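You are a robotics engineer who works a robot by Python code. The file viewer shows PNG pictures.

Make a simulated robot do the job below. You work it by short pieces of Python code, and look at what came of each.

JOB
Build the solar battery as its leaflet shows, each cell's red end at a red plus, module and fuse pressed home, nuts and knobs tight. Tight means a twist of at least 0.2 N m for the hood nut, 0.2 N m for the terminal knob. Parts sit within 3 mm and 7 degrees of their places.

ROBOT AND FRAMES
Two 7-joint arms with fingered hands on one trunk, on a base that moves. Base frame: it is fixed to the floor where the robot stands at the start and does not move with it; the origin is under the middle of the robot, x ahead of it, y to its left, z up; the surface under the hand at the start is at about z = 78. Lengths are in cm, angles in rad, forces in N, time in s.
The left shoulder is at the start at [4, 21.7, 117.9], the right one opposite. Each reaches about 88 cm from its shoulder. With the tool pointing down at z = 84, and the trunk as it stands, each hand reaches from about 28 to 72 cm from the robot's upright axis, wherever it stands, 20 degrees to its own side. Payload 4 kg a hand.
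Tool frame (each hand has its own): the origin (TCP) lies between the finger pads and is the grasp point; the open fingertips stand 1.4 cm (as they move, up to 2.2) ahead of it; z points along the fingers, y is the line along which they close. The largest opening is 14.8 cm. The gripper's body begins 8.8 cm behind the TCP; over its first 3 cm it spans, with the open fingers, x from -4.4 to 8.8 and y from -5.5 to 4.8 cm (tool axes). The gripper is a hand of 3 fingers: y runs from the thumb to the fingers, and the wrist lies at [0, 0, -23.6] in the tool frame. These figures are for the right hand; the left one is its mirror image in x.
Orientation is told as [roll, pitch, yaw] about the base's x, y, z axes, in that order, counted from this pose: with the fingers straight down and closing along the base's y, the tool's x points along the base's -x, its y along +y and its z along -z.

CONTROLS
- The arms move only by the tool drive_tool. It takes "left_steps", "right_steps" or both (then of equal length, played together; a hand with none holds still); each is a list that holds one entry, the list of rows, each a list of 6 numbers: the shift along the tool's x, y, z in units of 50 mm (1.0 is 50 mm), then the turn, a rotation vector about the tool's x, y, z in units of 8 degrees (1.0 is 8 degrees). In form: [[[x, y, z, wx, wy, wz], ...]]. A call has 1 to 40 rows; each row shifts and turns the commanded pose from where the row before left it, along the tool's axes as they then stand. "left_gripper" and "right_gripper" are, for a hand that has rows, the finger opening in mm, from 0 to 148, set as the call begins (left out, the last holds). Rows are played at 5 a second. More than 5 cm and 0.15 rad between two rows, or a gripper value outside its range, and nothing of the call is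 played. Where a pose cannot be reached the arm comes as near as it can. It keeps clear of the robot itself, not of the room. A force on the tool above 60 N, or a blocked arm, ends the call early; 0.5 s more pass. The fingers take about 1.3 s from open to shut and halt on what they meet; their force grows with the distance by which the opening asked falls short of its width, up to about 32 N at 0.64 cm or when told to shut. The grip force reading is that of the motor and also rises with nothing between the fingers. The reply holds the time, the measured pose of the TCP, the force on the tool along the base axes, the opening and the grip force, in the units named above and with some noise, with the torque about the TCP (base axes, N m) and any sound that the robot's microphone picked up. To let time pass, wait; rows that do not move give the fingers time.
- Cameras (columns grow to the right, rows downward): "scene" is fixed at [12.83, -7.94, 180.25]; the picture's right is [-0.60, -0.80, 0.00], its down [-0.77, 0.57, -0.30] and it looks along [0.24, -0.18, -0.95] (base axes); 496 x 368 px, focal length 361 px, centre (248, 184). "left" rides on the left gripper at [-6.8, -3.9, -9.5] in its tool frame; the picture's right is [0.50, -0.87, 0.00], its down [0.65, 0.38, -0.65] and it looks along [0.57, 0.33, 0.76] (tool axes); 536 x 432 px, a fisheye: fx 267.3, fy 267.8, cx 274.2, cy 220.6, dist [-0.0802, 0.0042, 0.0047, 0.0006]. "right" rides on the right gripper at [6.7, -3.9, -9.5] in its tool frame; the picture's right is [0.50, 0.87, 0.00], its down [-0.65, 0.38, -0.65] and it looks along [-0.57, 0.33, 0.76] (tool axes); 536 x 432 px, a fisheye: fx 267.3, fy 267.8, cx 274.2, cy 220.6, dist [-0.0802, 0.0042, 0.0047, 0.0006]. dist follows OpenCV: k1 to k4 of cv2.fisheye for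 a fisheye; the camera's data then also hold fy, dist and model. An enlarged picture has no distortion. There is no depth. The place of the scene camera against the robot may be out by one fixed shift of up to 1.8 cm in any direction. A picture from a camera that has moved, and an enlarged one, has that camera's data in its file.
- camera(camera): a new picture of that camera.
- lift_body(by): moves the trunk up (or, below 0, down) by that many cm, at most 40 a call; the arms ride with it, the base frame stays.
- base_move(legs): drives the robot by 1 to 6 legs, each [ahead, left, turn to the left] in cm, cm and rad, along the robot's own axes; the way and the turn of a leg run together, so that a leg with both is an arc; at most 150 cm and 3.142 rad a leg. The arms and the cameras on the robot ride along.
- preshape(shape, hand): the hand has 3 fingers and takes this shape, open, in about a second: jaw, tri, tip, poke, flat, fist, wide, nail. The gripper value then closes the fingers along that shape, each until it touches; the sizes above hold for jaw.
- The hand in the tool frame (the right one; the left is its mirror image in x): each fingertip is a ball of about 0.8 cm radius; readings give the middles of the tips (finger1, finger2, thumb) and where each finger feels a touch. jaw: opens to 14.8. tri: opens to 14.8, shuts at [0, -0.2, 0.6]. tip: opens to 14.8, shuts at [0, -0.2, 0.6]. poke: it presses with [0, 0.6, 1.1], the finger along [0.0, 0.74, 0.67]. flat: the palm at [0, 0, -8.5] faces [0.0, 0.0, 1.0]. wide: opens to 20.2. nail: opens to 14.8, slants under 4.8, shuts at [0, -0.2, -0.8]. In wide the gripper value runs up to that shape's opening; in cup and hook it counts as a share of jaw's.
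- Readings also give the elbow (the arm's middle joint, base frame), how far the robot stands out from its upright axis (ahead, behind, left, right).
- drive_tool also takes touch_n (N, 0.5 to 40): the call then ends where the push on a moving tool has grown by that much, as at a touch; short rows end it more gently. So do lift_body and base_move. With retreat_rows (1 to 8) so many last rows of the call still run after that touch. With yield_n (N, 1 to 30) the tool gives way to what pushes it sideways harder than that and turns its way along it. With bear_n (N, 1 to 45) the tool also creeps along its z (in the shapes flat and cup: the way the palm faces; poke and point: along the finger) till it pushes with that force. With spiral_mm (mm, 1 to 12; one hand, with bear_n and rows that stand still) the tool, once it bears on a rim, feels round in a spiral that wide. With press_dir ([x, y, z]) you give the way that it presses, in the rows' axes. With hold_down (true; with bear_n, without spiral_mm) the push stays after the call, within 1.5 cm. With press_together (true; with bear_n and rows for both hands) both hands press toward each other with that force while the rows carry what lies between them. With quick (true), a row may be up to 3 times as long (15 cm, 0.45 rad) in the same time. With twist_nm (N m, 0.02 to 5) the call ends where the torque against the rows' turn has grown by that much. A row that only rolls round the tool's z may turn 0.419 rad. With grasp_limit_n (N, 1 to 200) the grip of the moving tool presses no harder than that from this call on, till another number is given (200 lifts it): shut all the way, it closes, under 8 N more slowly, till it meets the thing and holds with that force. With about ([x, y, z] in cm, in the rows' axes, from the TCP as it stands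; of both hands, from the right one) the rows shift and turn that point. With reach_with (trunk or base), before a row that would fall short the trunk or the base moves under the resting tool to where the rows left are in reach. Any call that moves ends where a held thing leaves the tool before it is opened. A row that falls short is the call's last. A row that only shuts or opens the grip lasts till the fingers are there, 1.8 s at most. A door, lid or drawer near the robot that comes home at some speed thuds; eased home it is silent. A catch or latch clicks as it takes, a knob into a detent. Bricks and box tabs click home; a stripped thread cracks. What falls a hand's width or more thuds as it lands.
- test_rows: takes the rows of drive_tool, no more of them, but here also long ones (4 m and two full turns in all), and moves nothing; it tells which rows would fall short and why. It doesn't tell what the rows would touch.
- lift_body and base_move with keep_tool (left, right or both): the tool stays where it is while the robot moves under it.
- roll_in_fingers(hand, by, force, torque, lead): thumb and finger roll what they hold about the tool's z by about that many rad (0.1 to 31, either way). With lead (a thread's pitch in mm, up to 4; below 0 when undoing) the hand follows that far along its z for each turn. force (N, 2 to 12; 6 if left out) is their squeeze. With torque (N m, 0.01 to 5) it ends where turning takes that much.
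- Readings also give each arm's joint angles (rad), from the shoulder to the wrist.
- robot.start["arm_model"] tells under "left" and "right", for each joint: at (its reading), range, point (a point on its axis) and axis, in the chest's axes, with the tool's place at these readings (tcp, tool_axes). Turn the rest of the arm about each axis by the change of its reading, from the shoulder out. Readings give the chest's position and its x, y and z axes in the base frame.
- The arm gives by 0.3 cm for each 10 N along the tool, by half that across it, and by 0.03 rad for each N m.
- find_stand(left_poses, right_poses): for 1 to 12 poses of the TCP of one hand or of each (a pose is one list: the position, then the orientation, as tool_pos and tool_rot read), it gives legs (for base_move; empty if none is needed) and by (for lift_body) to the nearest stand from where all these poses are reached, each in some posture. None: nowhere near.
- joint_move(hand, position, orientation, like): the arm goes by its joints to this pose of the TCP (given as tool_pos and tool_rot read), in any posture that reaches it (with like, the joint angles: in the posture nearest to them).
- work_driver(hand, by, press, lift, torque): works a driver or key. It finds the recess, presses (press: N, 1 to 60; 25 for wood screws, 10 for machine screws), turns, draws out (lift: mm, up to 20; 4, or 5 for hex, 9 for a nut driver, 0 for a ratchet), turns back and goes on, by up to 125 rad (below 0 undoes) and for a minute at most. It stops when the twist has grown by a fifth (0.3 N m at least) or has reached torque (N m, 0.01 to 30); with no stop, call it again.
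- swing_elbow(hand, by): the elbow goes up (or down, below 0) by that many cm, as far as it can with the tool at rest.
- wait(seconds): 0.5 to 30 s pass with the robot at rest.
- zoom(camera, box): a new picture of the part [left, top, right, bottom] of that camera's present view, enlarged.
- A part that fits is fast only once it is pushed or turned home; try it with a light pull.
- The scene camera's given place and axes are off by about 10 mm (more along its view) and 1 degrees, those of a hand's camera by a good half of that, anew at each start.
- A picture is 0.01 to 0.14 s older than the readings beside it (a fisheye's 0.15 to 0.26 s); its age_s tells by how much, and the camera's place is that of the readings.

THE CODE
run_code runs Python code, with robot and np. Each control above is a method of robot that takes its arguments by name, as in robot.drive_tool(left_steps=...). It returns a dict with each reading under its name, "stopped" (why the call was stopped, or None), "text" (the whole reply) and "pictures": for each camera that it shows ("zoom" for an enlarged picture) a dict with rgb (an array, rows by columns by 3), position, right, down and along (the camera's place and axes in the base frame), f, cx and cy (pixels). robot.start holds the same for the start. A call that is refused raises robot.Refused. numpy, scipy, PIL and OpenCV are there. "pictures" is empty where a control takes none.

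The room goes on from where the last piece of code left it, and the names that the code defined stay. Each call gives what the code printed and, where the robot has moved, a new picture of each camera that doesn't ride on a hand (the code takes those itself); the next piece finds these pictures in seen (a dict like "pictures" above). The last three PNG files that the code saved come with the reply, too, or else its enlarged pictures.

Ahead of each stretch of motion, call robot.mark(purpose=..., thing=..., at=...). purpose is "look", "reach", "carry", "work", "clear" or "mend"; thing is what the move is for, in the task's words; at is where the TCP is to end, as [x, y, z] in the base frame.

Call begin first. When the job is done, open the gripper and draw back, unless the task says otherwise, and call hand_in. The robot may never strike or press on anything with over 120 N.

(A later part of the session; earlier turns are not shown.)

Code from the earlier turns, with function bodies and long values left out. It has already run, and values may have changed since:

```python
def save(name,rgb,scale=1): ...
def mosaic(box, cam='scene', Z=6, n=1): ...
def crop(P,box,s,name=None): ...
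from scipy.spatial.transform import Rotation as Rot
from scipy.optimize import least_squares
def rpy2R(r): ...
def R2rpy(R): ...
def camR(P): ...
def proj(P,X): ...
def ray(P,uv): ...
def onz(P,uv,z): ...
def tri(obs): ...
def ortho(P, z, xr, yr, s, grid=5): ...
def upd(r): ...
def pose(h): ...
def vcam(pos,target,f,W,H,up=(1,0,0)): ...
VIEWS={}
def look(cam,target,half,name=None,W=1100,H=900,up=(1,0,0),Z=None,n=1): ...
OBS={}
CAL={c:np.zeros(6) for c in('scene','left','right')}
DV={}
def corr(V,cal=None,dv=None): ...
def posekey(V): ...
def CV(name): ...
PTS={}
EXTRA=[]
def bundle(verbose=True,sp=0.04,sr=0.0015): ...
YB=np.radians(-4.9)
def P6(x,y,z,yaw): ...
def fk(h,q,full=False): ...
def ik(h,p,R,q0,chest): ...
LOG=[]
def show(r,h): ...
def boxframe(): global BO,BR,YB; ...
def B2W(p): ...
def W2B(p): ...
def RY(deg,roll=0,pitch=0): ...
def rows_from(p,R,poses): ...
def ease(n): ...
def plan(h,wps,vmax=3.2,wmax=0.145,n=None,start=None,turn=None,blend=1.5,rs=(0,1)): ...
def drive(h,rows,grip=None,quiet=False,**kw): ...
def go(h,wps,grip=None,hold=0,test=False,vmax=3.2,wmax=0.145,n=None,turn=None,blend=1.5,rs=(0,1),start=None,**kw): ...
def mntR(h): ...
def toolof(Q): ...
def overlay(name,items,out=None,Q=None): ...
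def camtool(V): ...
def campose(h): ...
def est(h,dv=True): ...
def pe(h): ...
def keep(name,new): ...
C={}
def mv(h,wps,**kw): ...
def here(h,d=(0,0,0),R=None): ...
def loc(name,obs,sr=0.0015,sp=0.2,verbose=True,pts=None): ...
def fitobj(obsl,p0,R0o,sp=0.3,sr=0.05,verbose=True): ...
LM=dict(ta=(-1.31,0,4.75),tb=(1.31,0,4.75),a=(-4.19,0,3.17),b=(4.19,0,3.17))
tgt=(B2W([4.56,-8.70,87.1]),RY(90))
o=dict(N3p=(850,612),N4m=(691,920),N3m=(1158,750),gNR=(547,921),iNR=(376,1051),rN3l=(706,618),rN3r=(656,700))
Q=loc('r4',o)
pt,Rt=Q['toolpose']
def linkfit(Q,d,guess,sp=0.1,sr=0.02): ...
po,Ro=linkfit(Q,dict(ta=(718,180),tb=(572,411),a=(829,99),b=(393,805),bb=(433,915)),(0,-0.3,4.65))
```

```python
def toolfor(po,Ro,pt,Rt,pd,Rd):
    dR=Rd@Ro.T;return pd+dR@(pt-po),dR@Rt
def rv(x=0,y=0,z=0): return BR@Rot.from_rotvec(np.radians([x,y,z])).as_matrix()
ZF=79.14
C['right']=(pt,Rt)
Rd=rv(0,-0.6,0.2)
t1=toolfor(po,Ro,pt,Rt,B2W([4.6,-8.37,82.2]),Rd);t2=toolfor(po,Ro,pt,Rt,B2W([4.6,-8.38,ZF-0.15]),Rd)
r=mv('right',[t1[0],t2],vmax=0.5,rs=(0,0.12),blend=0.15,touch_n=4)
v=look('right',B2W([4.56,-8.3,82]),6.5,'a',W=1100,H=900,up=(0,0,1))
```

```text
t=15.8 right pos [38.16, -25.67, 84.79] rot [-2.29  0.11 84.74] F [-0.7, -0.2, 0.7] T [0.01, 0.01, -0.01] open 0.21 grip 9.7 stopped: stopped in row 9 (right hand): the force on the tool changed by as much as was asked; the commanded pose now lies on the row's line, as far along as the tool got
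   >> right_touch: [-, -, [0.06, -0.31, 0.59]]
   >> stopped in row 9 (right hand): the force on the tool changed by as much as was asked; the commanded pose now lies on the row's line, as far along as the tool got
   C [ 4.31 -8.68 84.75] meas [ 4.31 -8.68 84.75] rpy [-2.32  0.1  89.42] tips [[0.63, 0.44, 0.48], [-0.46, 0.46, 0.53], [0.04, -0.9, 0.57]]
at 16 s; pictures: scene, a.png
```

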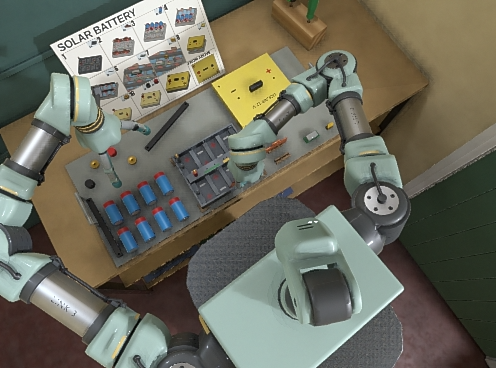

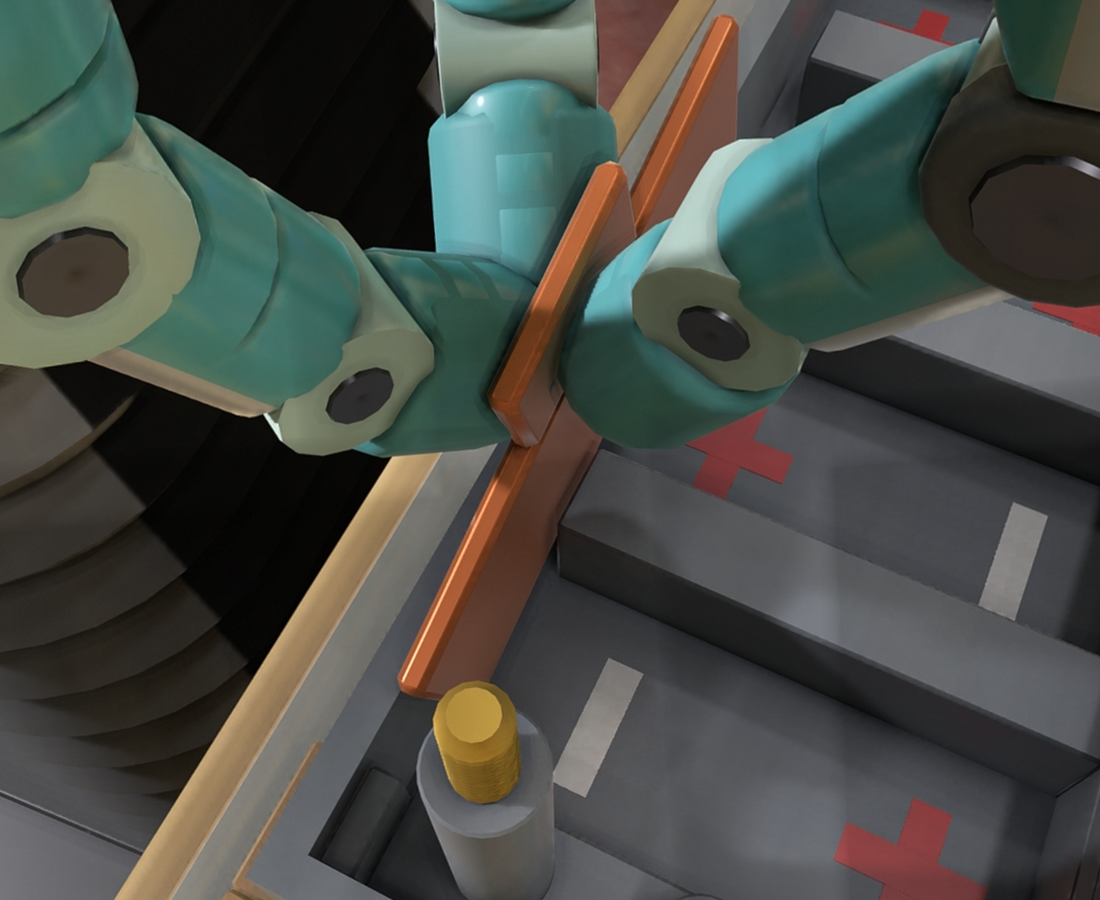

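```python
print(LOG[-1])
Q=loc('a',dict(N4m=(598,727),N3m=(1014,561),gNR=(473,714),iNR=(308,855),rN3l=(601,449),rN3r=(558,523)));pt,Rt=Q['toolpose']
d=dict(ta=(610,168),tb=(505,402),a=(725,20),b=(411,683))
po,Ro=fitobj([(Q,LM[k],uv) for k,uv in d.items()],B2W([3.3,-8.38,80.3]),rv(0,12,0),sp=np.array([0.08,1,1]),sr=np.array([.3,.03,.03]))
print(W2B(po),np.degrees(Rot.from_matrix(BR.T@Ro).as_rotvec()))
for k in('ab','bb','a','b'): print(k,W2B(po+Ro@np.array(LM[k])))
v=look('left',B2W([4.56,-8.3,82]),7,'b',W=1000,H=700,up=(0,0,1))
v=look('scene',B2W([2,-8.3,82]),9,'c',W=900,H=700)
```

```text
time_s: 15.8
left_tool_pos: [57.29, -1.43, 102.78]
left_tool_rot: [0.0, 0.002, 0.004]
left_force: [-0.4, -0.4, 0.3]
left_wrist_torque: [0.0, 0.02, -0.01]
left_opening: 14.79
left_finger_force: 0.1
left_shape: jaw
left_fingertips: [[-7.13, 4.07, 0.59], [7.13, 4.11, 0.5], [0.03, -8.2, 0.66]]
left_joint angles: [1.763, 0.447, -1.587, 1.566, -2.065, 2.007, -1.115]
left_elbow: [41.89, 22.16, 124.2]
right_tool_pos: [38.16, -25.67, 84.79]
right_tool_rot: [-0.04, 0.002, 1.479]
right_force: [-0.7, -0.2, 0.7]
right_wrist_torque: [0.01, 0.01, -0.01]
right_opening: 0.21
right_finger_force: 9.7
right_shape: jaw
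right_fingertips: [[0.63, 0.44, 0.48], [-0.46, 0.46, 0.53], [0.04, -0.9, 0.57]]
right_touch: [-, -, [0.06, -0.31, 0.59]]
right_joint angles: [1.285, 0.63, -1.604, 2.368, -2.562, 1.963, 1.19]
right_elbow: [38.81, -53.33, 108.88]
right joints allow a turn about the tool's z of: [2.094, -4.887]
trunk travel left (down, up): [-34.8, 15.8]
robot x, y, heading: [4.0, -12.69, 0.009]
stands out: [62.3, 27.6, 41.2, 47.0]
chest position: [5.04, -12.86, 117.74]
chest axes: [[1.0, 0.0045, -0.005], [-0.0045, 1.0, 0.0004], [0.005, -0.0003, 1.0]]
stopped in row 9 (right hand): the force on the tool changed by as much as was asked; the commanded pose now lies on the row's line, as far along as the tool got
loc a d [-0.11  -0.07  -0.028] [ 0.004 -0.003  0.009] res {'N4m': [-0.9, -1.1], 'N3m': [0.8, -0.6], 'gNR': [-0.0, 0.1], 'iNR': [0.2, -0.2], 'rN3l': [-0.7, 0.4], 'rN3r': [0.3, 1.8]} 
  tool box [ 4.36 -8.76 84.71] rpy [-2.34  0.07 89.47]
fit res [ 2.4  1.1 -3.2 -1.3 -0.4 -0.4  1.   0.5] sd [0.041 0.034 0.032 0.352 0.6   0.247]
[ 3.203 -8.455 80.276] [-0.254 17.129  0.041]
ab [-0.789 -8.455 81.548]
bb [ 7.219 -8.454 79.08 ]
a [ 0.132 -8.441 84.539]
b [ 8.141 -8.44  82.071]
at 16 s; pictures: b.png, c.png
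```

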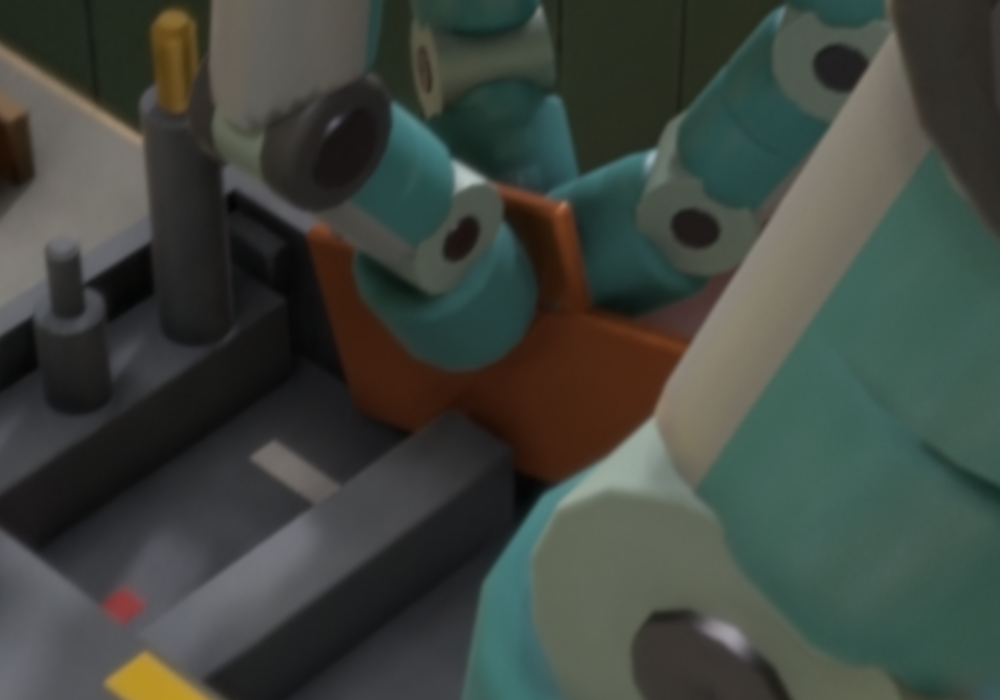

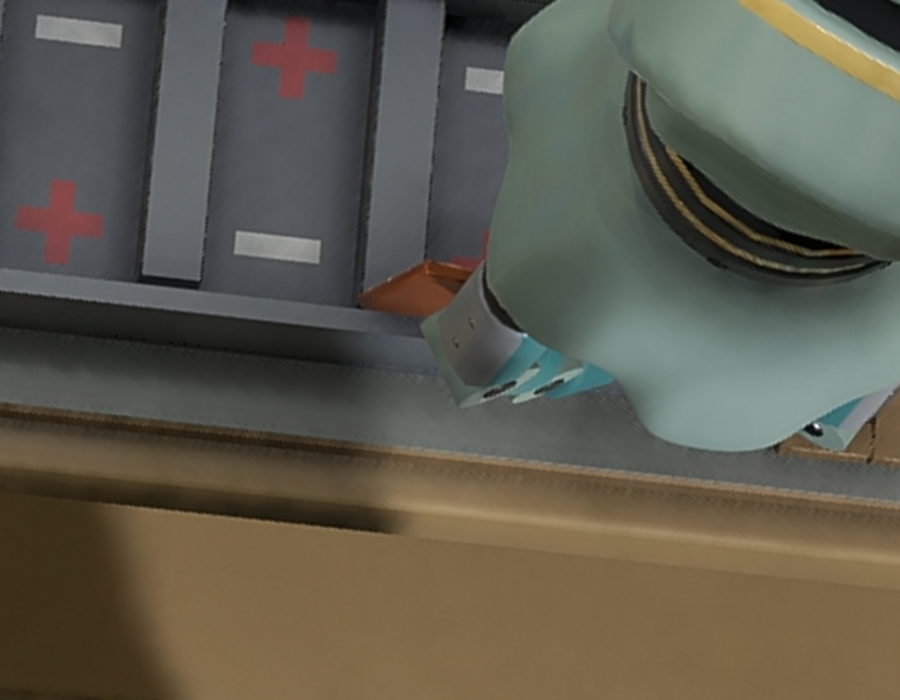

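```python
def mvposes(h,poses,grip=None,hold=0,**kw):
    rows=rows_from(*C[h],poses)+[[0]*6]*hold
    r=drive(h,rows,grip,quiet=True,**kw);show(r,h)
    known=set(robot.start.keys())
    for l in r['text'].split('\n'):
        if l.split(':')[0] not in known and l.strip() and 'joints allow' not in l and not l.startswith('stopped'): print('   >>',l)
    e=est(h,dv=False)
    C[h]=e if (r['stopped'] or 'bear_n' in kw or 'yield_n' in kw) else poses[-1]
    print('   C',np.round(W2B(C[h][0]),2),'meas',np.round(W2B(e[0]),2),'rpy',np.round(np.degrees(R2rpy(e[1])-[0,0,YB]),2),'tips',r[h+'_fingertips'])
    return r
def lerp(A,B,f):
    return A[0]+(B[0]-A[0])*f,Rot.from_rotvec(Rot.from_matrix(B[1]@A[1].T).as_rotvec()*f).as_matrix()@A[1]
C['right']=(pt,Rt)
goal=(B2W([4.6,-8.40,81.7]),rv(0,-0.6,0.1))
poses=[toolfor(po,Ro,pt,Rt,*lerp((po+[0,0,0.2],Ro),goal,f)) for f in ease(7)]
robot.mark(purpose='mend',thing='first link plate',at=poses[-1][0].tolist())
r=mvposes('right',poses,hold=2,grip=0,grasp_limit_n=18)
v=look('right',B2W([4.56,-8.3,83]),6.5,'a',W=1200,H=1000,up=(0,0,1))
```

```text
t=18.4 right pos [38.17, -25.8, 86.44] rot [-2.92 17.99 84.74] F [-0.5, -0.1, -0.6] T [0.05, -0.01, 0.0] open 0.21 grip 17.9 stopped: None
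   >> left_mean force: [-0.22, 0.28, 0.1]
   >> right_mean force: [0.1, -0.08, -1.01]
   >> right_touch: [-, -, [0.02, -0.39, 0.65]]
   C [ 4.36 -8.73 86.28] meas [ 4.5  -8.71 86.51] rpy [-2.88 18.   89.42] tips [[0.42, 0.46, 0.51], [-0.46, 0.46, 0.53], [0.04, -0.9, 0.57]]
at 18 s; pictures: scene, a.png
```

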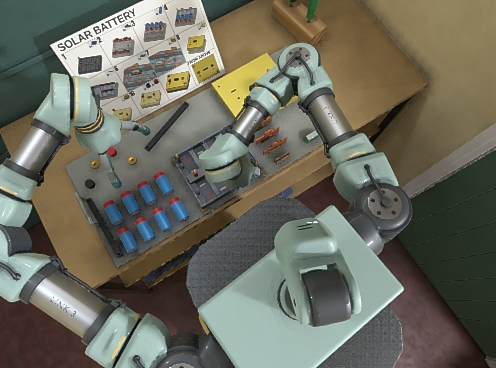

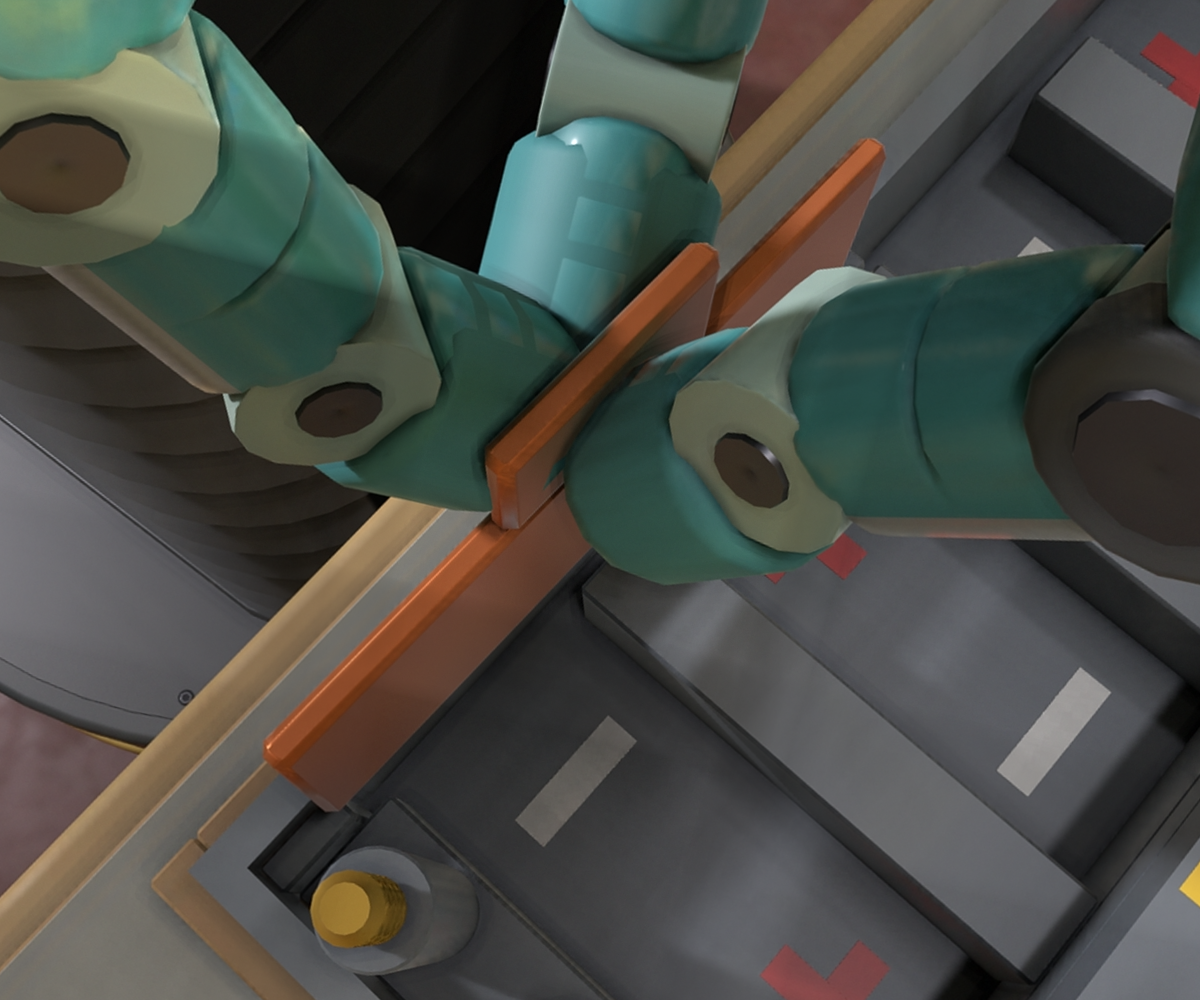

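```python
keep('a','r5')
o=dict(N4m=(576,781),N3m=(1054,731),gNR=(343,908),iNR=(248,868),rN3r=(583,591),rN1l=(1091,37),rN1r=(1039,93))
Q=loc('r5',o);pt,Rt=Q['toolpose']
d=dict(ta=(700,250),tb=(503,461),a=(870,144),b=(279,753),bb=(335,806))
po,Ro=fitobj([(Q,LM[k],uv) for k,uv in d.items()],B2W([4.7,-8.38,81.9]),rv(0,0,0),sp=np.array([0.15,.3,.3]),sr=np.array([.05,.03,.03]))
print(W2B(po),np.degrees(Rot.from_matrix(BR.T@Ro).as_rotvec()))
for k in('ab','bb','a','b'): print(k,W2B(po+Ro@np.array(LM[k])))
# corner guide by two views
X,e=tri([(VIEWS['r4']['loc'],(446,959)),(Q,(326,800))]);print(W2B(X),e)
for n,uv in(('r0',(1086,225)),('r1',(1041,85)),('s1',(1111,279))): print(n,W2B(onz(CV(n),[uv],81.3)))
X,e=tri([(CV('r0'),(1087,226)),(CV('r1'),(1041,84)),(CV('s1'),(1113,279))]);print(W2B(X),e)
v=look('right',B2W([8.9,-8.3,81.6]),1.8,'b',W=700,H=600,up=(0,0,1))
v=look('scene',B2W([1,-8.3,82]),4,'c',W=700,H=500)
```

```text
loc r5 d [ 0.035  0.165 -0.132] [ 0.002 -0.002  0.008] res {'N4m': [-0.1, 0.1], 'N3m': [0.9, 0.4], 'gNR': [0.8, 0.3], 'iNR': [0.6, -0.2], 'rN3r': [-1.2, -1.3], 'rN1l': [0.8, -1.5], 'rN1r': [-1.6, 2.3]} 
  tool box [ 4.33 -8.68 86.41] rpy [-2.85 18.01 89.45]
fit res [ 3.1  0.4 -5.2 -1.8 -0.6  0.5  1.3  2.  -0.2 -1.2] sd [0.019 0.014 0.029 0.233 0.32  0.157]
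[ 4.766 -8.329 81.809] [ 0.681 -3.941  0.521]
ab [ 0.584 -8.366 81.561]
bb [ 8.943 -8.293 82.137]
a [ 0.369 -8.404 84.683]
b [ 8.728 -8.331 85.259]
[ 9.008 -8.498 81.647] [0.002903584781890161, 0.0029035847818966753]
r0 [[ 8.97   8.602 81.3  ]]
r1 [[ 8.983  8.541 81.3  ]]
s1 [[ 8.934  8.543 81.3  ]]
[ 8.984  8.555 81.31 ] [0.010430328574997948, 0.0028274637073989707, 0.013120647198690081]
at 18 s; pictures: b.png, c.png
```

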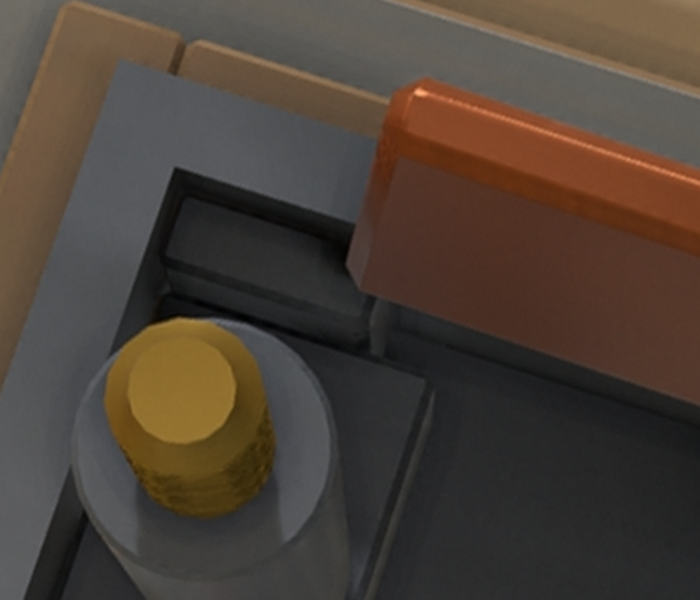

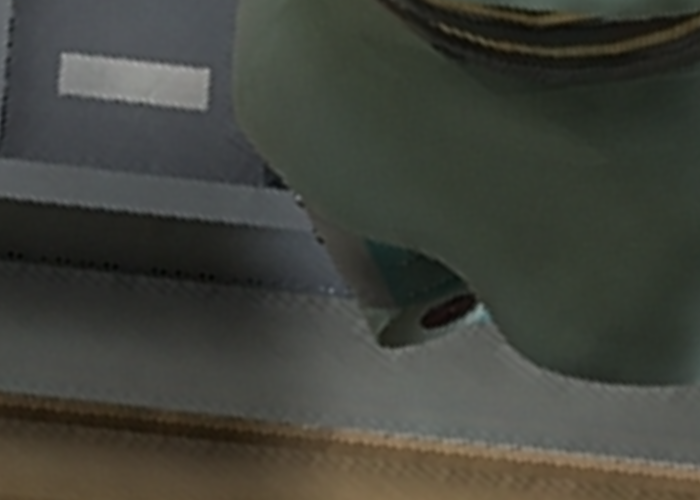

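```python
def toolv(n):
    Q=CV(n);T=camtool(VIEWS[n]);Rt=camR(Q)@camR(T).T;return Q['position']-Rt@T['position'],Rt
ch=[('r1',None),('r2',W2B([37.34,-39.02,88.5])-W2B([41.99,-38.13,102.3])),('r3',(0.11,-0.1,-5.24)),('r4',(-13.21,-0.11,3.54))]
c=None
for n,d_ in ch:
    p_,R_=toolv(n);b=W2B(p_);c=b.copy() if c is None else c+d_
    print(n,b,'chain',c,'diff',b-c,np.degrees(R2rpy(R_)-[0,0,YB]),'read',W2B(VIEWS[n]['tool'][0])-b)
c=c+[-0.08,0.12,0];print('r5',W2B(pt),c)
import re
for t_ in LOG:
    g=lambda k:np.array(eval(re.search(r'^'+k+r': (.*)$',t_,re.M).group(1)))
    q=g('right_joint angles');p_,R_=fk('right',q);Rc=g('chest axes').T
    pw=np.array([4.97,-12.86,117.75])+Rc@p_
    print(W2B(pw),W2B(g('right_tool_pos')),g('chest position'),g('left_tool_pos'),g('chest axes')[2])
```

```text
r1 [ 16.501  -3.879 102.294] chain [ 16.501  -3.879 102.294] diff [0. 0. 0.] [0.084 0.152 4.84 ] read [-0.013 -0.027  0.006]
r2 [17.88  -8.467 88.729] chain [17.765 -8.442 88.494] diff [ 0.116 -0.025  0.235] [ 0.342  0.05  90.105] read [-0.063 -0.197  0.041]
r3 [17.774 -8.611 83.523] chain [17.875 -8.542 83.254] diff [-0.101 -0.069  0.269] [-0.124 -0.237 89.968] read [-0.088 -0.044 -0.123]
r4 [ 4.671 -8.81  87.246] chain [ 4.665 -8.652 86.794] diff [ 0.006 -0.158  0.452] [ 0.108  0.263 90.195] read [-0.115 -0.01  -0.276]
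r5 [ 4.326 -8.683 86.407] [ 4.585 -8.532 86.794]
[17.689 -9.087 88.96 ] [17.817 -8.665 88.77 ] [  4.98 -12.93 117.8 ] [ 57.37  -1.56 102.8 ] [ 0.004 -0.001  1.   ]
[17.747 -9.051 83.507] [17.686 -8.655 83.4  ] [  4.99 -12.93 117.8 ] [ 57.38  -1.56 102.8 ] [ 0.004 -0.001  1.   ]
[17.968 -9.054 83.491] [18.017 -8.649 83.34 ] [  5.   -12.94 117.8 ] [ 57.38  -1.56 102.79] [ 0.004 -0.001  1.   ]
[ 4.586 -9.306 87.358] [ 4.556 -8.82  86.97 ] [  5.01 -12.85 117.74] [ 57.25  -1.41 102.83] [ 0.005 -0.     1.   ]
[ 4.347 -9.179 85.149] [ 4.379 -8.734 84.79 ] [  5.04 -12.86 117.74] [ 57.29  -1.43 102.78] [ 0.005 -0.     1.   ]
[ 4.558 -9.141 86.754] [ 4.507 -8.714 86.44 ] [  5.03 -12.81 117.74] [ 57.26  -1.37 102.82] [0.005 0.    1.   ]
at 18 s; pictures: none, as the robot has not moved
```

```python
import inspect
SIG={posekey(VIEWS[n]):0.2 for n in('r2','r3','r4')}
from scipy.sparse import lil_matrix
def bundle(verbose=True,sp=0.06,sr=0.0015):
    cnt={}
    for v,o in OBS.items():
        for k in o: cnt.setdefault(k,set()).add(posekey(VIEWS[v]))
    names=[k for k in cnt if len(cnt[k])>=2]
    X0=np.array([PTS[k] if k in PTS else tri([(CV(v),o[k]) for v,o in OBS.items() if k in o])[0] for k in names])
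    cams=['scene','left','right'];keys=sorted({posekey(VIEWS[v]) for v in OBS if VIEWS[v]['cam']!='scene'})
    ix={k:i for i,k in enumerate(names)};n0=18+6*len(keys)
    prep={v:([k for k in o if k in ix]) for v,o in OBS.items()}
    light={v:{k:x for k,x in VIEWS[v].items() if k!='rgb'} for v in OBS}
    uvs={v:np.array([OBS[v][k] for k in ks],float) for v,ks in prep.items()};ids={v:[ix[k] for k in ks] for v,ks in prep.items()}
    kj={v:(keys.index(posekey(light[v])) if light[v]['cam']!='scene' else None) for v in OBS}
    sg=np.array([[SIG.get(k,sp)]*3+[sr*(2 if k in SIG else 1)]*3 for k in keys])
    spx={v:np.maximum(1.2,0.02*light[v]['f']/np.linalg.norm(X0[ids[v]]-light[v]['position'],axis=1))[:,None] for v in OBS if prep[v]}
    def res(x,rep=False):
        X=x[n0:].reshape(-1,3);out=[]
        for v,ks in prep.items():
            if not ks: continue
            V=light[v];c=cams.index(V['cam']);j=kj[v]
            Q=corr(V,x[6*c:6*c+6],None if j is None else x[18+6*j:24+6*j])
            e=proj(Q,X[ids[v]])-uvs[v]
            if rep and np.abs(e).max()>4: print(v,'rms px %.2f'%np.sqrt((e**2).mean()),[(k,np.round(a,1).tolist()) for k,a in zip(ks,e) if np.abs(a).max()>4])
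            out.append((e/spx[v]).ravel())
        out.append(x[0:6]/[1.2,1.2,1.5,.015,.015,.015])
        for c in(1,2): out.append(x[6*c:6*c+6]/[.4,.4,.4,.008,.008,.008])
        out.append((x[18:n0].reshape(-1,6)/sg).ravel())
        for f in EXTRA: out.append(np.atleast_1d(f(lambda k:X[ix[k]])))
        return np.concatenate(out)
    x0=np.concatenate([CAL[c] for c in cams]+[DV.get(k,np.zeros(6)) for k in keys]+[X0.ravel()])
    s=least_squares(res,x0,loss='soft_l1',f_scale=2,x_scale='jac',max_nfev=25)
    for i,c in enumerate(cams): CAL[c]=s.x[6*i:6*i+6]
    for j,k in enumerate(keys): DV[k]=s.x[18+6*j:24+6*j]
    for k in names: PTS[k]=s.x[n0:].reshape(-1,3)[ix[k]]
    sd=np.sqrt(np.diag(np.linalg.inv(s.jac.T@s.jac)))
    if verbose:
        res(s.x,True)
        for i,c in enumerate(cams): print(c,CAL[c][:3],np.degrees(CAL[c][3:]),'sd',sd[6*i:6*i+3],np.degrees(sd[6*i+3:6*i+6]))
        for k in keys: print([v for v in OBS if posekey(light[v])==k],DV[k][:3],np.degrees(DV[k][3:]))
    boxframe()
    global ZF
    ZF=np.mean([PTS[k][2] for k in('N3p','N4m','F1p','F4m','N1p','F3p')])-0.01
    print('floor',round(ZF,2),'half length',np.round(np.linalg.norm(PTS['cNR']-PTS['cNL'])/2,3),'wall top',np.round(PTS['cNR'][2],2))
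OBS['r5']=o
bundle()
Q=loc('r5',o);pt,Rt=Q['toolpose']
LM['ta']=(-1.28,0,4.75);LM['tb']=(1.28,0,4.75)
po,Ro=fitobj([(Q,LM[k],uv) for k,uv in d.items()],B2W([4.7,-8.38,ZF+2.7]),rv(0,0,0),sp=np.array([0.15,.3,.3]),sr=np.array([.05,.03,.03]))
print(W2B(po),np.degrees(Rot.from_matrix(BR.T@Ro).as_rotvec()))
for k in('ab','bb','a','b'): print(k,W2B(po+Ro@np.array(LM[k])))
for k in('iNR','rN3l','rN3r','L2a','L2b','L2ta','L2tb'): print(k,np.round(W2B(PTS[k]),2),end='; ')
X,e=tri([(CV('r0'),(1087,226)),(CV('r1'),(1041,84)),(CV('s1'),(1113,279))]);print(W2B(X),e)
```

```text
r0 rms px 0.88 [('rN1r', [-4.2, -0.1])]
r0b rms px 1.11 [('modNR', [0.4, 6.1])]
scene [-0.536  1.425  1.947] [-0.112  0.426 -0.266] sd [0.198 0.213 0.387] [0.102 0.094 0.198]
left [ 0.104 -0.419  0.075] [-0.118  0.623 -0.176] sd [0.163 0.16  0.246] [0.12  0.147 0.201]
right [-0.024 -0.127 -0.191] [-0.06   0.875 -0.743] sd [0.068 0.067 0.24 ] [0.079 0.084 0.202]
['l0'] [0.021 0.035 0.029] [0.019 0.025 0.001]
['l1'] [-0.023 -0.045 -0.031] [-0.012 -0.007  0.002]
['r0', 'r0b'] [ 0.01  -0.005  0.036] [-0.021 -0.069 -0.003]
['r1', 'r1b'] [-0.014  0.009 -0.059] [ 0.034  0.089 -0.   ]
['r2a', 'r2'] [ 0.094 -0.056 -0.172] [-0.149 -0.056  0.067]
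['r3'] [-0.069 -0.012  0.287] [ 0.152  0.049 -0.146]
['r5'] [ 0.009  0.016 -0.009] [-0.009 -0.004  0.011]
['r4'] [-0.045 -0.095  0.261] [-0.005  0.     0.138]
box [ 47.185 -22.101   0.   ] -4.5414644126556745
floor 79.46 half length 10.505 wall top 82.01
loc r5 d [ 0.009  0.018 -0.011] [-0.005 -0.003  0.008] res {'N4m': [-0.1, 0.1], 'N3m': [1.0, 0.1], 'gNR': [0.7, -0.0], 'iNR': [0.2, 0.1], 'rN3r': [-1.3, -0.9], 'rN1l': [0.5, -0.9], 'rN1r': [-0.9, 1.4]} 
  tool box [ 4.37 -8.68 86.53] rpy [-2.85 18.01 89.34]
fit res [ 1.4  2.1 -2.4 -4.5 -0.2 -0.2  1.2  2.3 -0.4 -1. ] sd [0.019 0.013 0.029 0.245 0.301 0.149]
[ 4.725 -8.3   82.049] [ 0.625 -3.947  0.535]
ab [ 0.543 -8.338 81.8  ]
bb [ 8.903 -8.263 82.377]
a [ 0.327 -8.374 84.922]
b [ 8.687 -8.299 85.499]
iNR [10.04 -8.56 82.01]; rN3l [ 3.95 -8.11 81.  ]; rN3r [ 5.18 -8.11 81.02]; L2a [13.69 -4.05 82.19]; L2b [22.09 -4.05 82.2 ]; L2ta [16.56 -4.04 83.77]; L2tb [19.2  -4.03 83.76]; [ 8.937  8.51  81.624] [0.010364093142140035, 0.002709071283814014, 0.012798199874703525]
at 18 s; pictures: none, as the robot has not moved
```

```python
C['right']=(pt,Rt)
Rd=rv(0.1,-0.6,0.15)
A_=(po,Ro);G1=(B2W([4.56,-8.335,81.95]),Rd);G2=(B2W([4.56,-8.335,81.3]),Rd)
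poses=[toolfor(po,Ro,pt,Rt,*g) for g in(lerp(A_,G1,.5),G1,G1,lerp(G1,G2,.5),G2)]
robot.mark(purpose='carry',thing='first link plate',at=(poses[-1][0]-[0,0,1.85]).tolist())
r=mvposes('right',poses,hold=3,touch_n=3)
v=look('right',B2W([4.56,-8.3,83]),6.5,'a',W=1200,H=1000,up=(0,0,1))
def linklines(po,Ro):
    o=[(-4.25,0),(-4.25,3.2),(-1.38,3.2),(-1.38,4.8),(1.38,4.8),(1.38,3.2),(4.25,3.2),(4.25,0),(-4.25,0)]
    return [('line',[po+Ro@np.array([a,s,b]) for a,b in o]) for s in(-.15,.15)]
def RV(name):
    return corr(VIEWS[name])
overlay('a',linklines(*G2)+[('pt',PTS[k]) for k in('N4m','N3m','gNR','iNR','rN3r','rN1l','rN1r')],'a',RV('a'))
```

```text
t=20.1 right pos [38.3, -25.77, 85.6] rot [-1.89 14.55 84.45] F [1.1, -1.0, -1.0] T [0.04, -0.01, 0.0] open 0.21 grip 17.8 stopped: None
   >> left_mean force: [-0.18, 0.06, 0.2]
   >> right_mean force: [0.15, 0.28, -0.84]
   >> right_touch: [-, -, [0.06, -0.35, 0.55]]
   C [ 4.47 -8.67 85.8 ] meas [ 4.34 -8.59 85.74] rpy [-1.85 14.57 88.98] tips [[0.42, 0.46, 0.51], [-0.5, 0.51, 0.35], [0.04, -0.9, 0.57]]
at 20 s; pictures: scene, a.png
```

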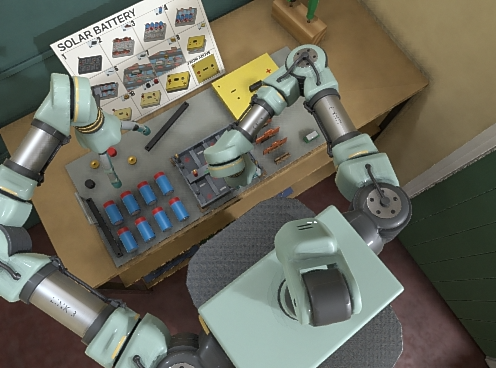

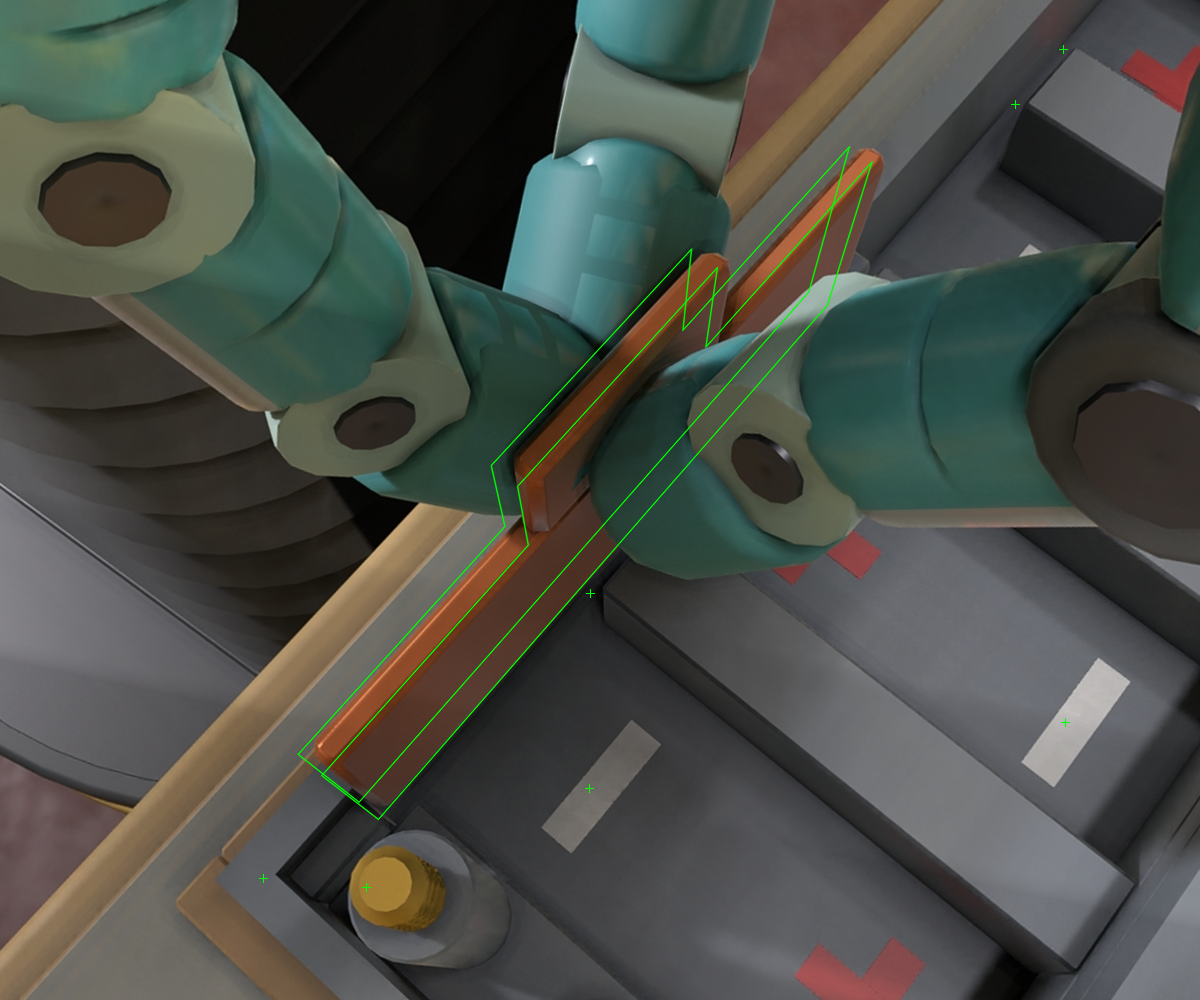

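```python
o=dict(N4m=(602,787),N3m=(1076,722),gNR=(385,884),iNR=(276,874),rN3r=(603,592),rN1l=(1075,50),rN1r=(1027,105))
keep('a','r6');OBS['r6']=o
Q=loc('r6',o);pt,Rt=Q['toolpose']
d=dict(ta=(710,259),tb=(528,466),a=(870,154),b=(328,748))
po,Ro=fitobj([(Q,LM[k],uv) for k,uv in d.items()],*G2,sp=np.array([0.1,.2,.1]),sr=np.array([.05,.02,.02]))
print(W2B(po),np.degrees(Rot.from_matrix(BR.T@Ro).as_rotvec()))
for k in('ab','bb','a','b'): print(k,W2B(po+Ro@np.array(LM[k])))
v=look('left',B2W([2.5,-8.3,82]),6,'b',W=900,H=600,up=(0,0,1))
```

```text
loc r6 d [-0.1   -0.103  0.015] [0.01  0.015 0.097] res {'N4m': [-0.5, 0.2], 'N3m': [0.2, -0.4], 'gNR': [0.8, 0.3], 'iNR': [1.3, 1.7], 'rN3r': [-0.0, -0.2], 'rN1l': [-0.6, -0.7], 'rN1r': [-0.6, -0.2]} 
  tool box [ 4.44 -8.7  85.81] rpy [-1.8  14.58 89.06]
fit res [ 1.2  3.3 -1.5 -4.1 -0.1 -0.8  0.6  1.1] sd [0.039 0.028 0.036 0.395 0.55  0.175]
[ 4.498 -8.422 81.284] [-0.241 -0.177 -0.126]
ab [ 0.308 -8.413 81.311]
bb [ 8.688 -8.431 81.337]
a [ 0.298 -8.4   84.441]
b [ 8.678 -8.418 84.467]
at 20 s; pictures: b.png
```

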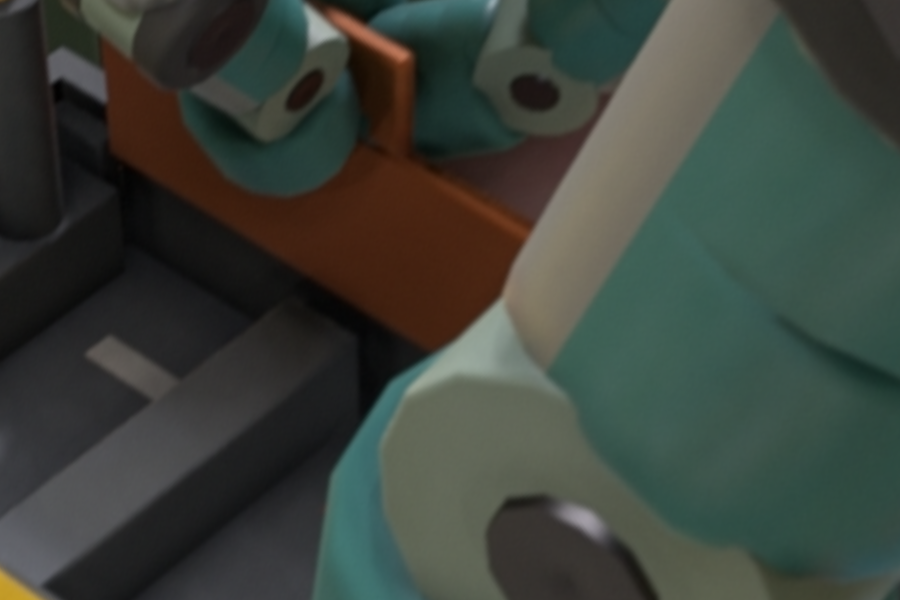

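```python
C['right']=(pt,Rt)
r=mv('right',[here('right',(0.04,0.03,-1.95))],vmax=0.5,touch_n=3,hold=2)
v=look('right',B2W([4.56,-8.3,82]),6.5,'a',W=1000,H=850,up=(0,0,1))
```

```text
t=21.9 right pos [38.24, -25.84, 83.58] rot [-1.89 14.55 84.45] F [0.3, 2.5, 0.7] T [0.04, 0.04, -0.02] open 0.21 grip 17.6 stopped: None
   >> left_mean force: [0.05, 0.32, 0.1]
   >> right_mean force: [0.12, 1.24, -0.69]
   >> right_touch: [-, -, [0.05, -0.42, 0.56]]
   C [ 4.48 -8.67 83.86] meas [ 4.44 -8.55 83.77] rpy [-1.88 14.58 89.01] tips [[0.42, 0.46, 0.51], [-0.5, 0.51, 0.35], [0.04, -0.9, 0.57]]
at 22 s; pictures: scene, a.png
```

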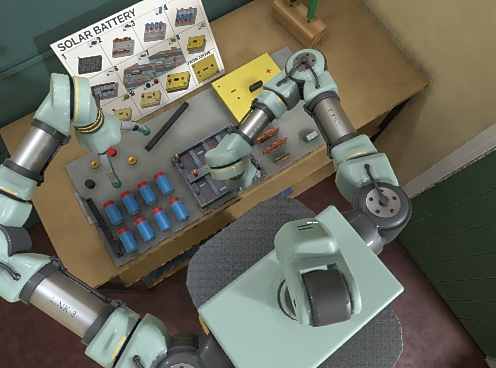

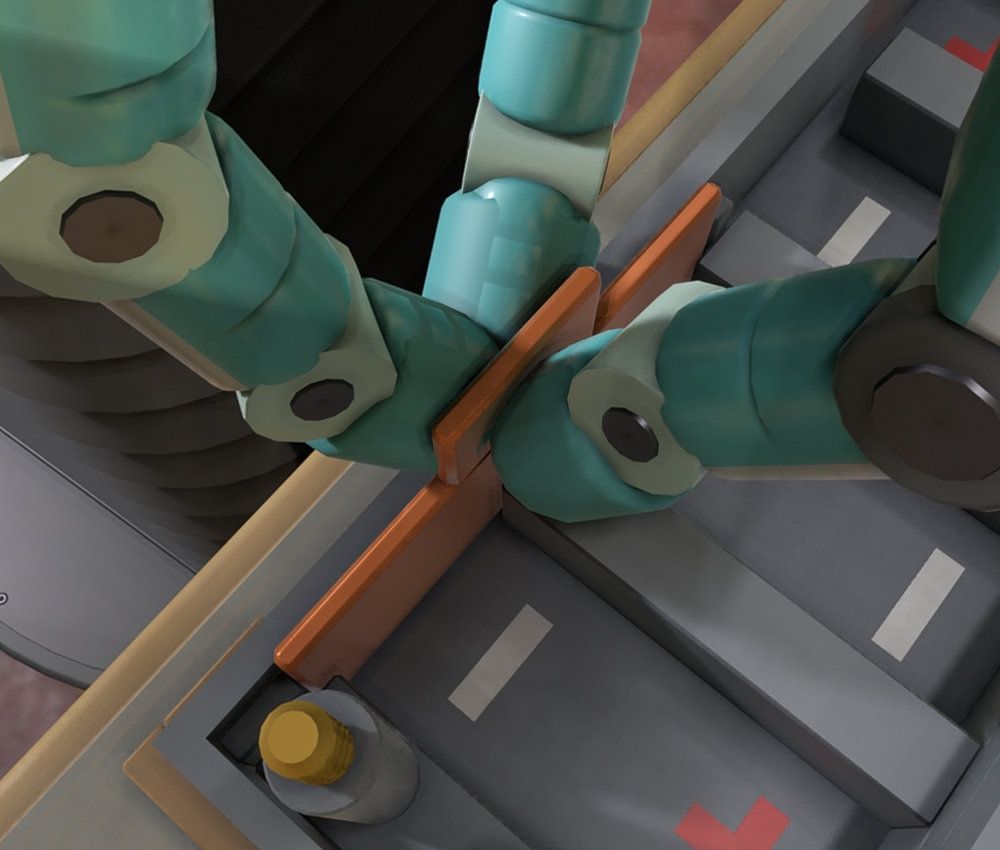

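```python
def release(h,grip,n=3,**kw):
    return mvposes(h,[C[h]]*n,grip=grip,**kw)
robot.mark(purpose='clear',thing='first link plate',at=B2W([4.5,-8.6,89]).tolist())
release('right',22,n=2)
tgt=(B2W([17.88,-4.28,83.55]),RY(90))
robot.mark(purpose='reach',thing='second link plate',at=tgt[0].tolist())
r=mv('right',[B2W([4.4,-8.65,87]),B2W([6.5,-8.3,89.8]),B2W([16,-4.6,89.3]),B2W([17.88,-4.28,87]),tgt],vmax=2.4,rs=(0.15,0.7),hold=3)
v=look('right',B2W([17.8,-4.05,83]),6,'a',W=1100,H=900,up=(0,0,1))
v=look('scene',B2W([4.5,-8.3,82]),7,'c',W=800,H=500)
```

```text
t=23.8 right pos [38.35, -25.91, 83.67] rot [-1.89 14.55 84.45] F [0.0, -0.9, 3.3] T [0.03, 0.05, 0.05] open 2.26 grip 0.0 stopped: None
   >> left_mean force: [0.16, 0.15, 0.02]
   >> right_mean force: [-0.06, 0.1, 1.31]
   >> right_touch: [-, [-1.67, 0.35, 1.39], -]
   C [ 4.48 -8.67 83.86] meas [ 4.59 -8.58 83.77] rpy [-1.8  14.6  89.08] tips [[1.63, 0.91, 0.59], [-1.55, 0.9, 0.43], [0.07, -1.82, 0.63]]
t=27.5 right pos [41.42, -39.7, 83.29] rot [-0.34  0.   85.14] F [-0.4, 0.0, 1.1] T [0.02, -0.02, -0.02] open 2.23 grip 0.1 stopped: None
   >> left_mean force: [-0.1, -0.27, -0.17]
   >> right_mean force: [-0.06, 0.04, -0.2]
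   C [17.88 -4.28 83.55] meas [18.09 -4.3  83.37] rpy [-0.31  0.01 89.76] tips [[1.63, 0.91, 0.59], [-1.67, 0.98, 0.65], [0.07, -1.82, 0.63]]
at 28 s; pictures: scene, a.png, c.png
```

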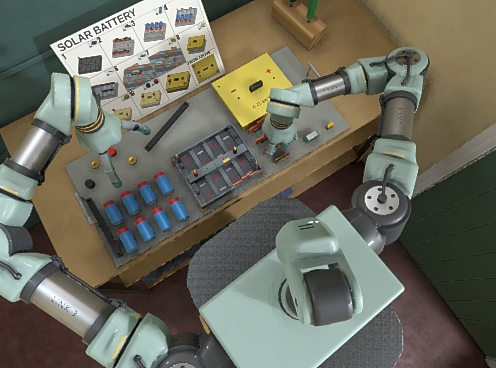

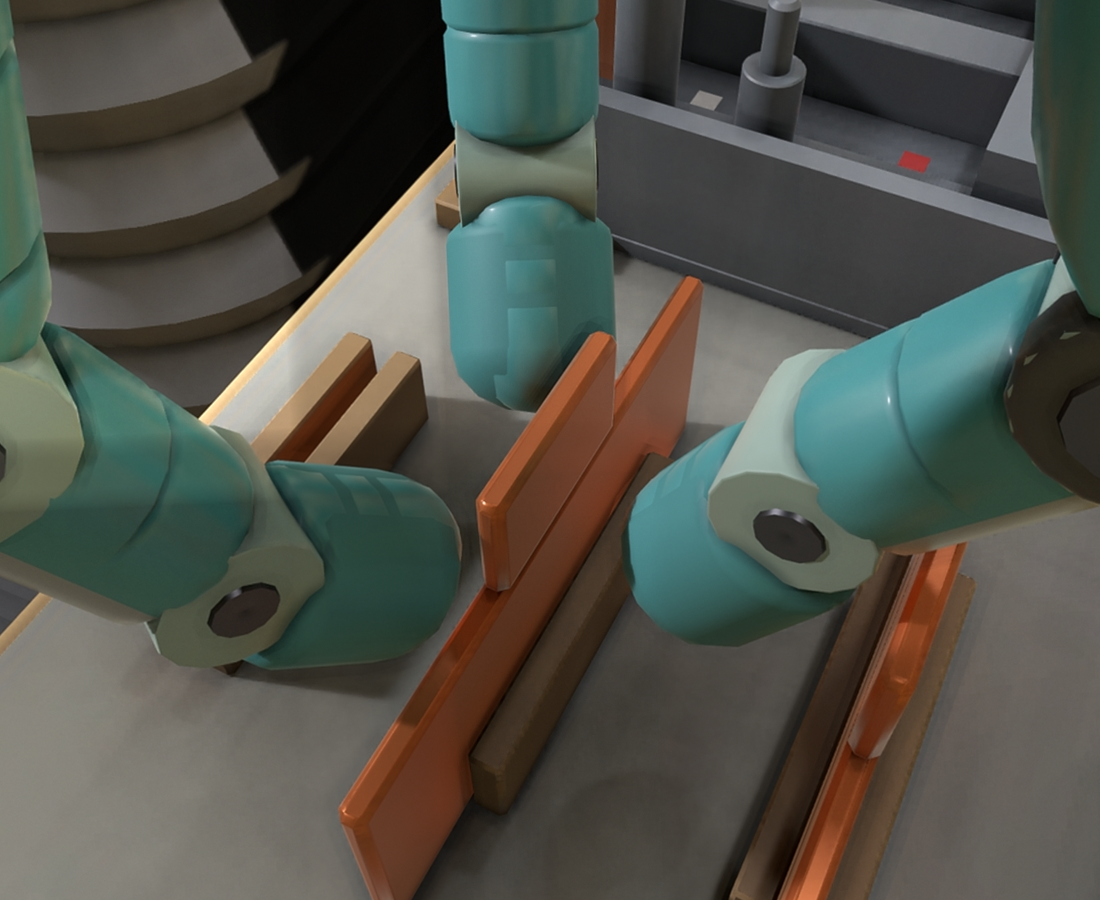

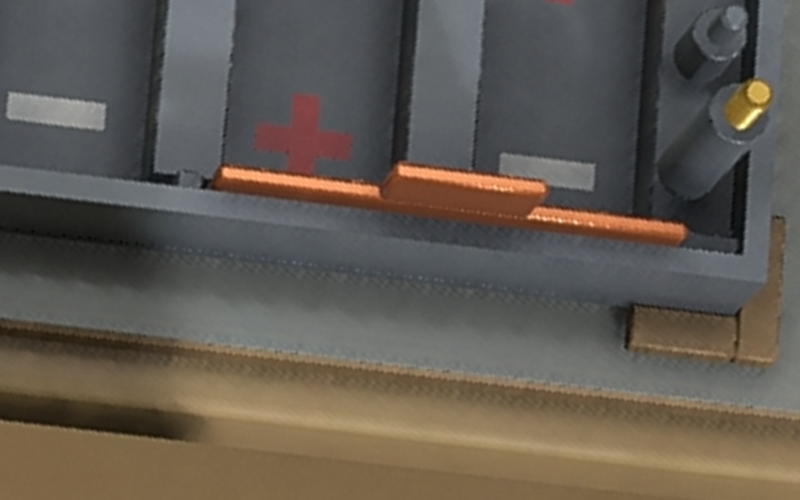

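```python
keep('a','r7')
o=dict(L2ta=(599,338),L2tb=(489,501),L2a=(690,282),L2b=(351,812),L3tb=(901,686));OBS['r7']=o
Q=loc('r7',o);pt,Rt=Q['toolpose']
C['right']=(pt,Rt)
r=mv('right',[(B2W([17.88,-4.27,W2B(pt)[2]]),RY(90))],n=1,hold=4,grip=0,grasp_limit_n=18)
tgt=(B2W([-4.56,-8.55,87.3]),RY(90))
robot.mark(purpose='carry',thing='second link plate',at=B2W([-4.56,-8.6,84]).tolist())
r=mv('right',[B2W([17.88,-4.27,86.5]),B2W([16,-7.5,89.6]),B2W([12,-9,89.8]),B2W([0,-8.8,89.6]),tgt],vmax=2.8,hold=3,test=True)
```

```text
loc r7 d [0.027 0.008 0.22 ] [ 0.032 -0.011 -0.024] res {'L2ta': [4.5, -1.3], 'L2tb': [-0.3, 7.4], 'L2a': [2.2, -1.6], 'L2b': [-1.6, 2.7], 'L3tb': [-7.0, -4.2]} 
  tool box [18.11 -4.25 83.62] rpy [-0.27 -0.   89.82]
t=29.1 right pos [41.54, -39.45, 83.22] rot [-0.34 -0.06 85.71] F [0.0, 0.5, -0.2] T [0.01, 0.02, 0.02] open 0.34 grip 18.5 stopped: None
   >> left_mean force: [0.05, -0.24, -0.05]
   >> right_mean force: [-0.01, -0.19, 0.26]
   >> right_touch: [-, -, [-0.01, -0.46, 0.5]]
   C [17.88 -4.27 83.62] meas [17.78 -4.28 83.29] rpy [-0.23 -0.06 90.23] tips [[0.46, 0.48, 0.51], [-0.61, 0.55, 0.42], [0.0, -0.87, 0.67]]
17 every row is in reach
right fingertips at the last pose, as now bent (base frame): [[38.5, -17.2, 86.6], [38.5, -16.1, 86.7], [39.9, -16.8, 86.5]]
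at 29 s; pictures: scene
```

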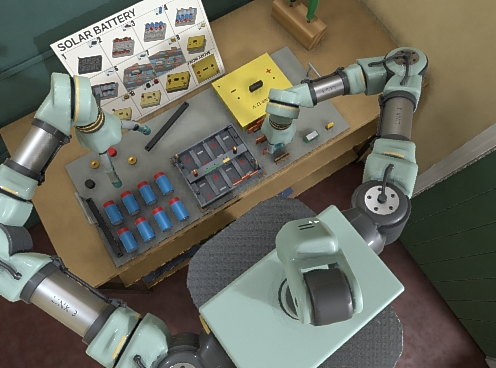

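```python
r=mv('right',[B2W([17.88,-4.27,87]),B2W([15,-6.5,91.4]),B2W([4,-8.5,91.2]),B2W([-3.8,-8.55,89.3]),tgt],vmax=2.8,hold=3)
v=look('right',B2W([-4.56,-8.3,83.5]),6.5,'a',W=1200,H=1050,up=(0,0,1))
```

```text
t=33.4 right pos [39.23, -16.67, 87.29] rot [-0.34 -0.06 85.71] F [0.1, 0.5, -0.6] T [0.01, 0.04, 0.01] open 0.33 grip 18.1 stopped: None
   >> left_mean force: [-0.03, 0.05, -0.08]
   >> right_mean force: [-0.02, -0.1, -1.08]
   >> right_touch: [-, -, [-0.02, -0.39, 0.53]]
   C [-4.56 -8.55 87.3 ] meas [-4.68 -8.3  87.28] rpy [-0.27 -0.06 90.25] tips [[0.46, 0.48, 0.51], [-0.61, 0.55, 0.42], [0.0, -0.87, 0.67]]
at 33 s; pictures: scene, a.png
```

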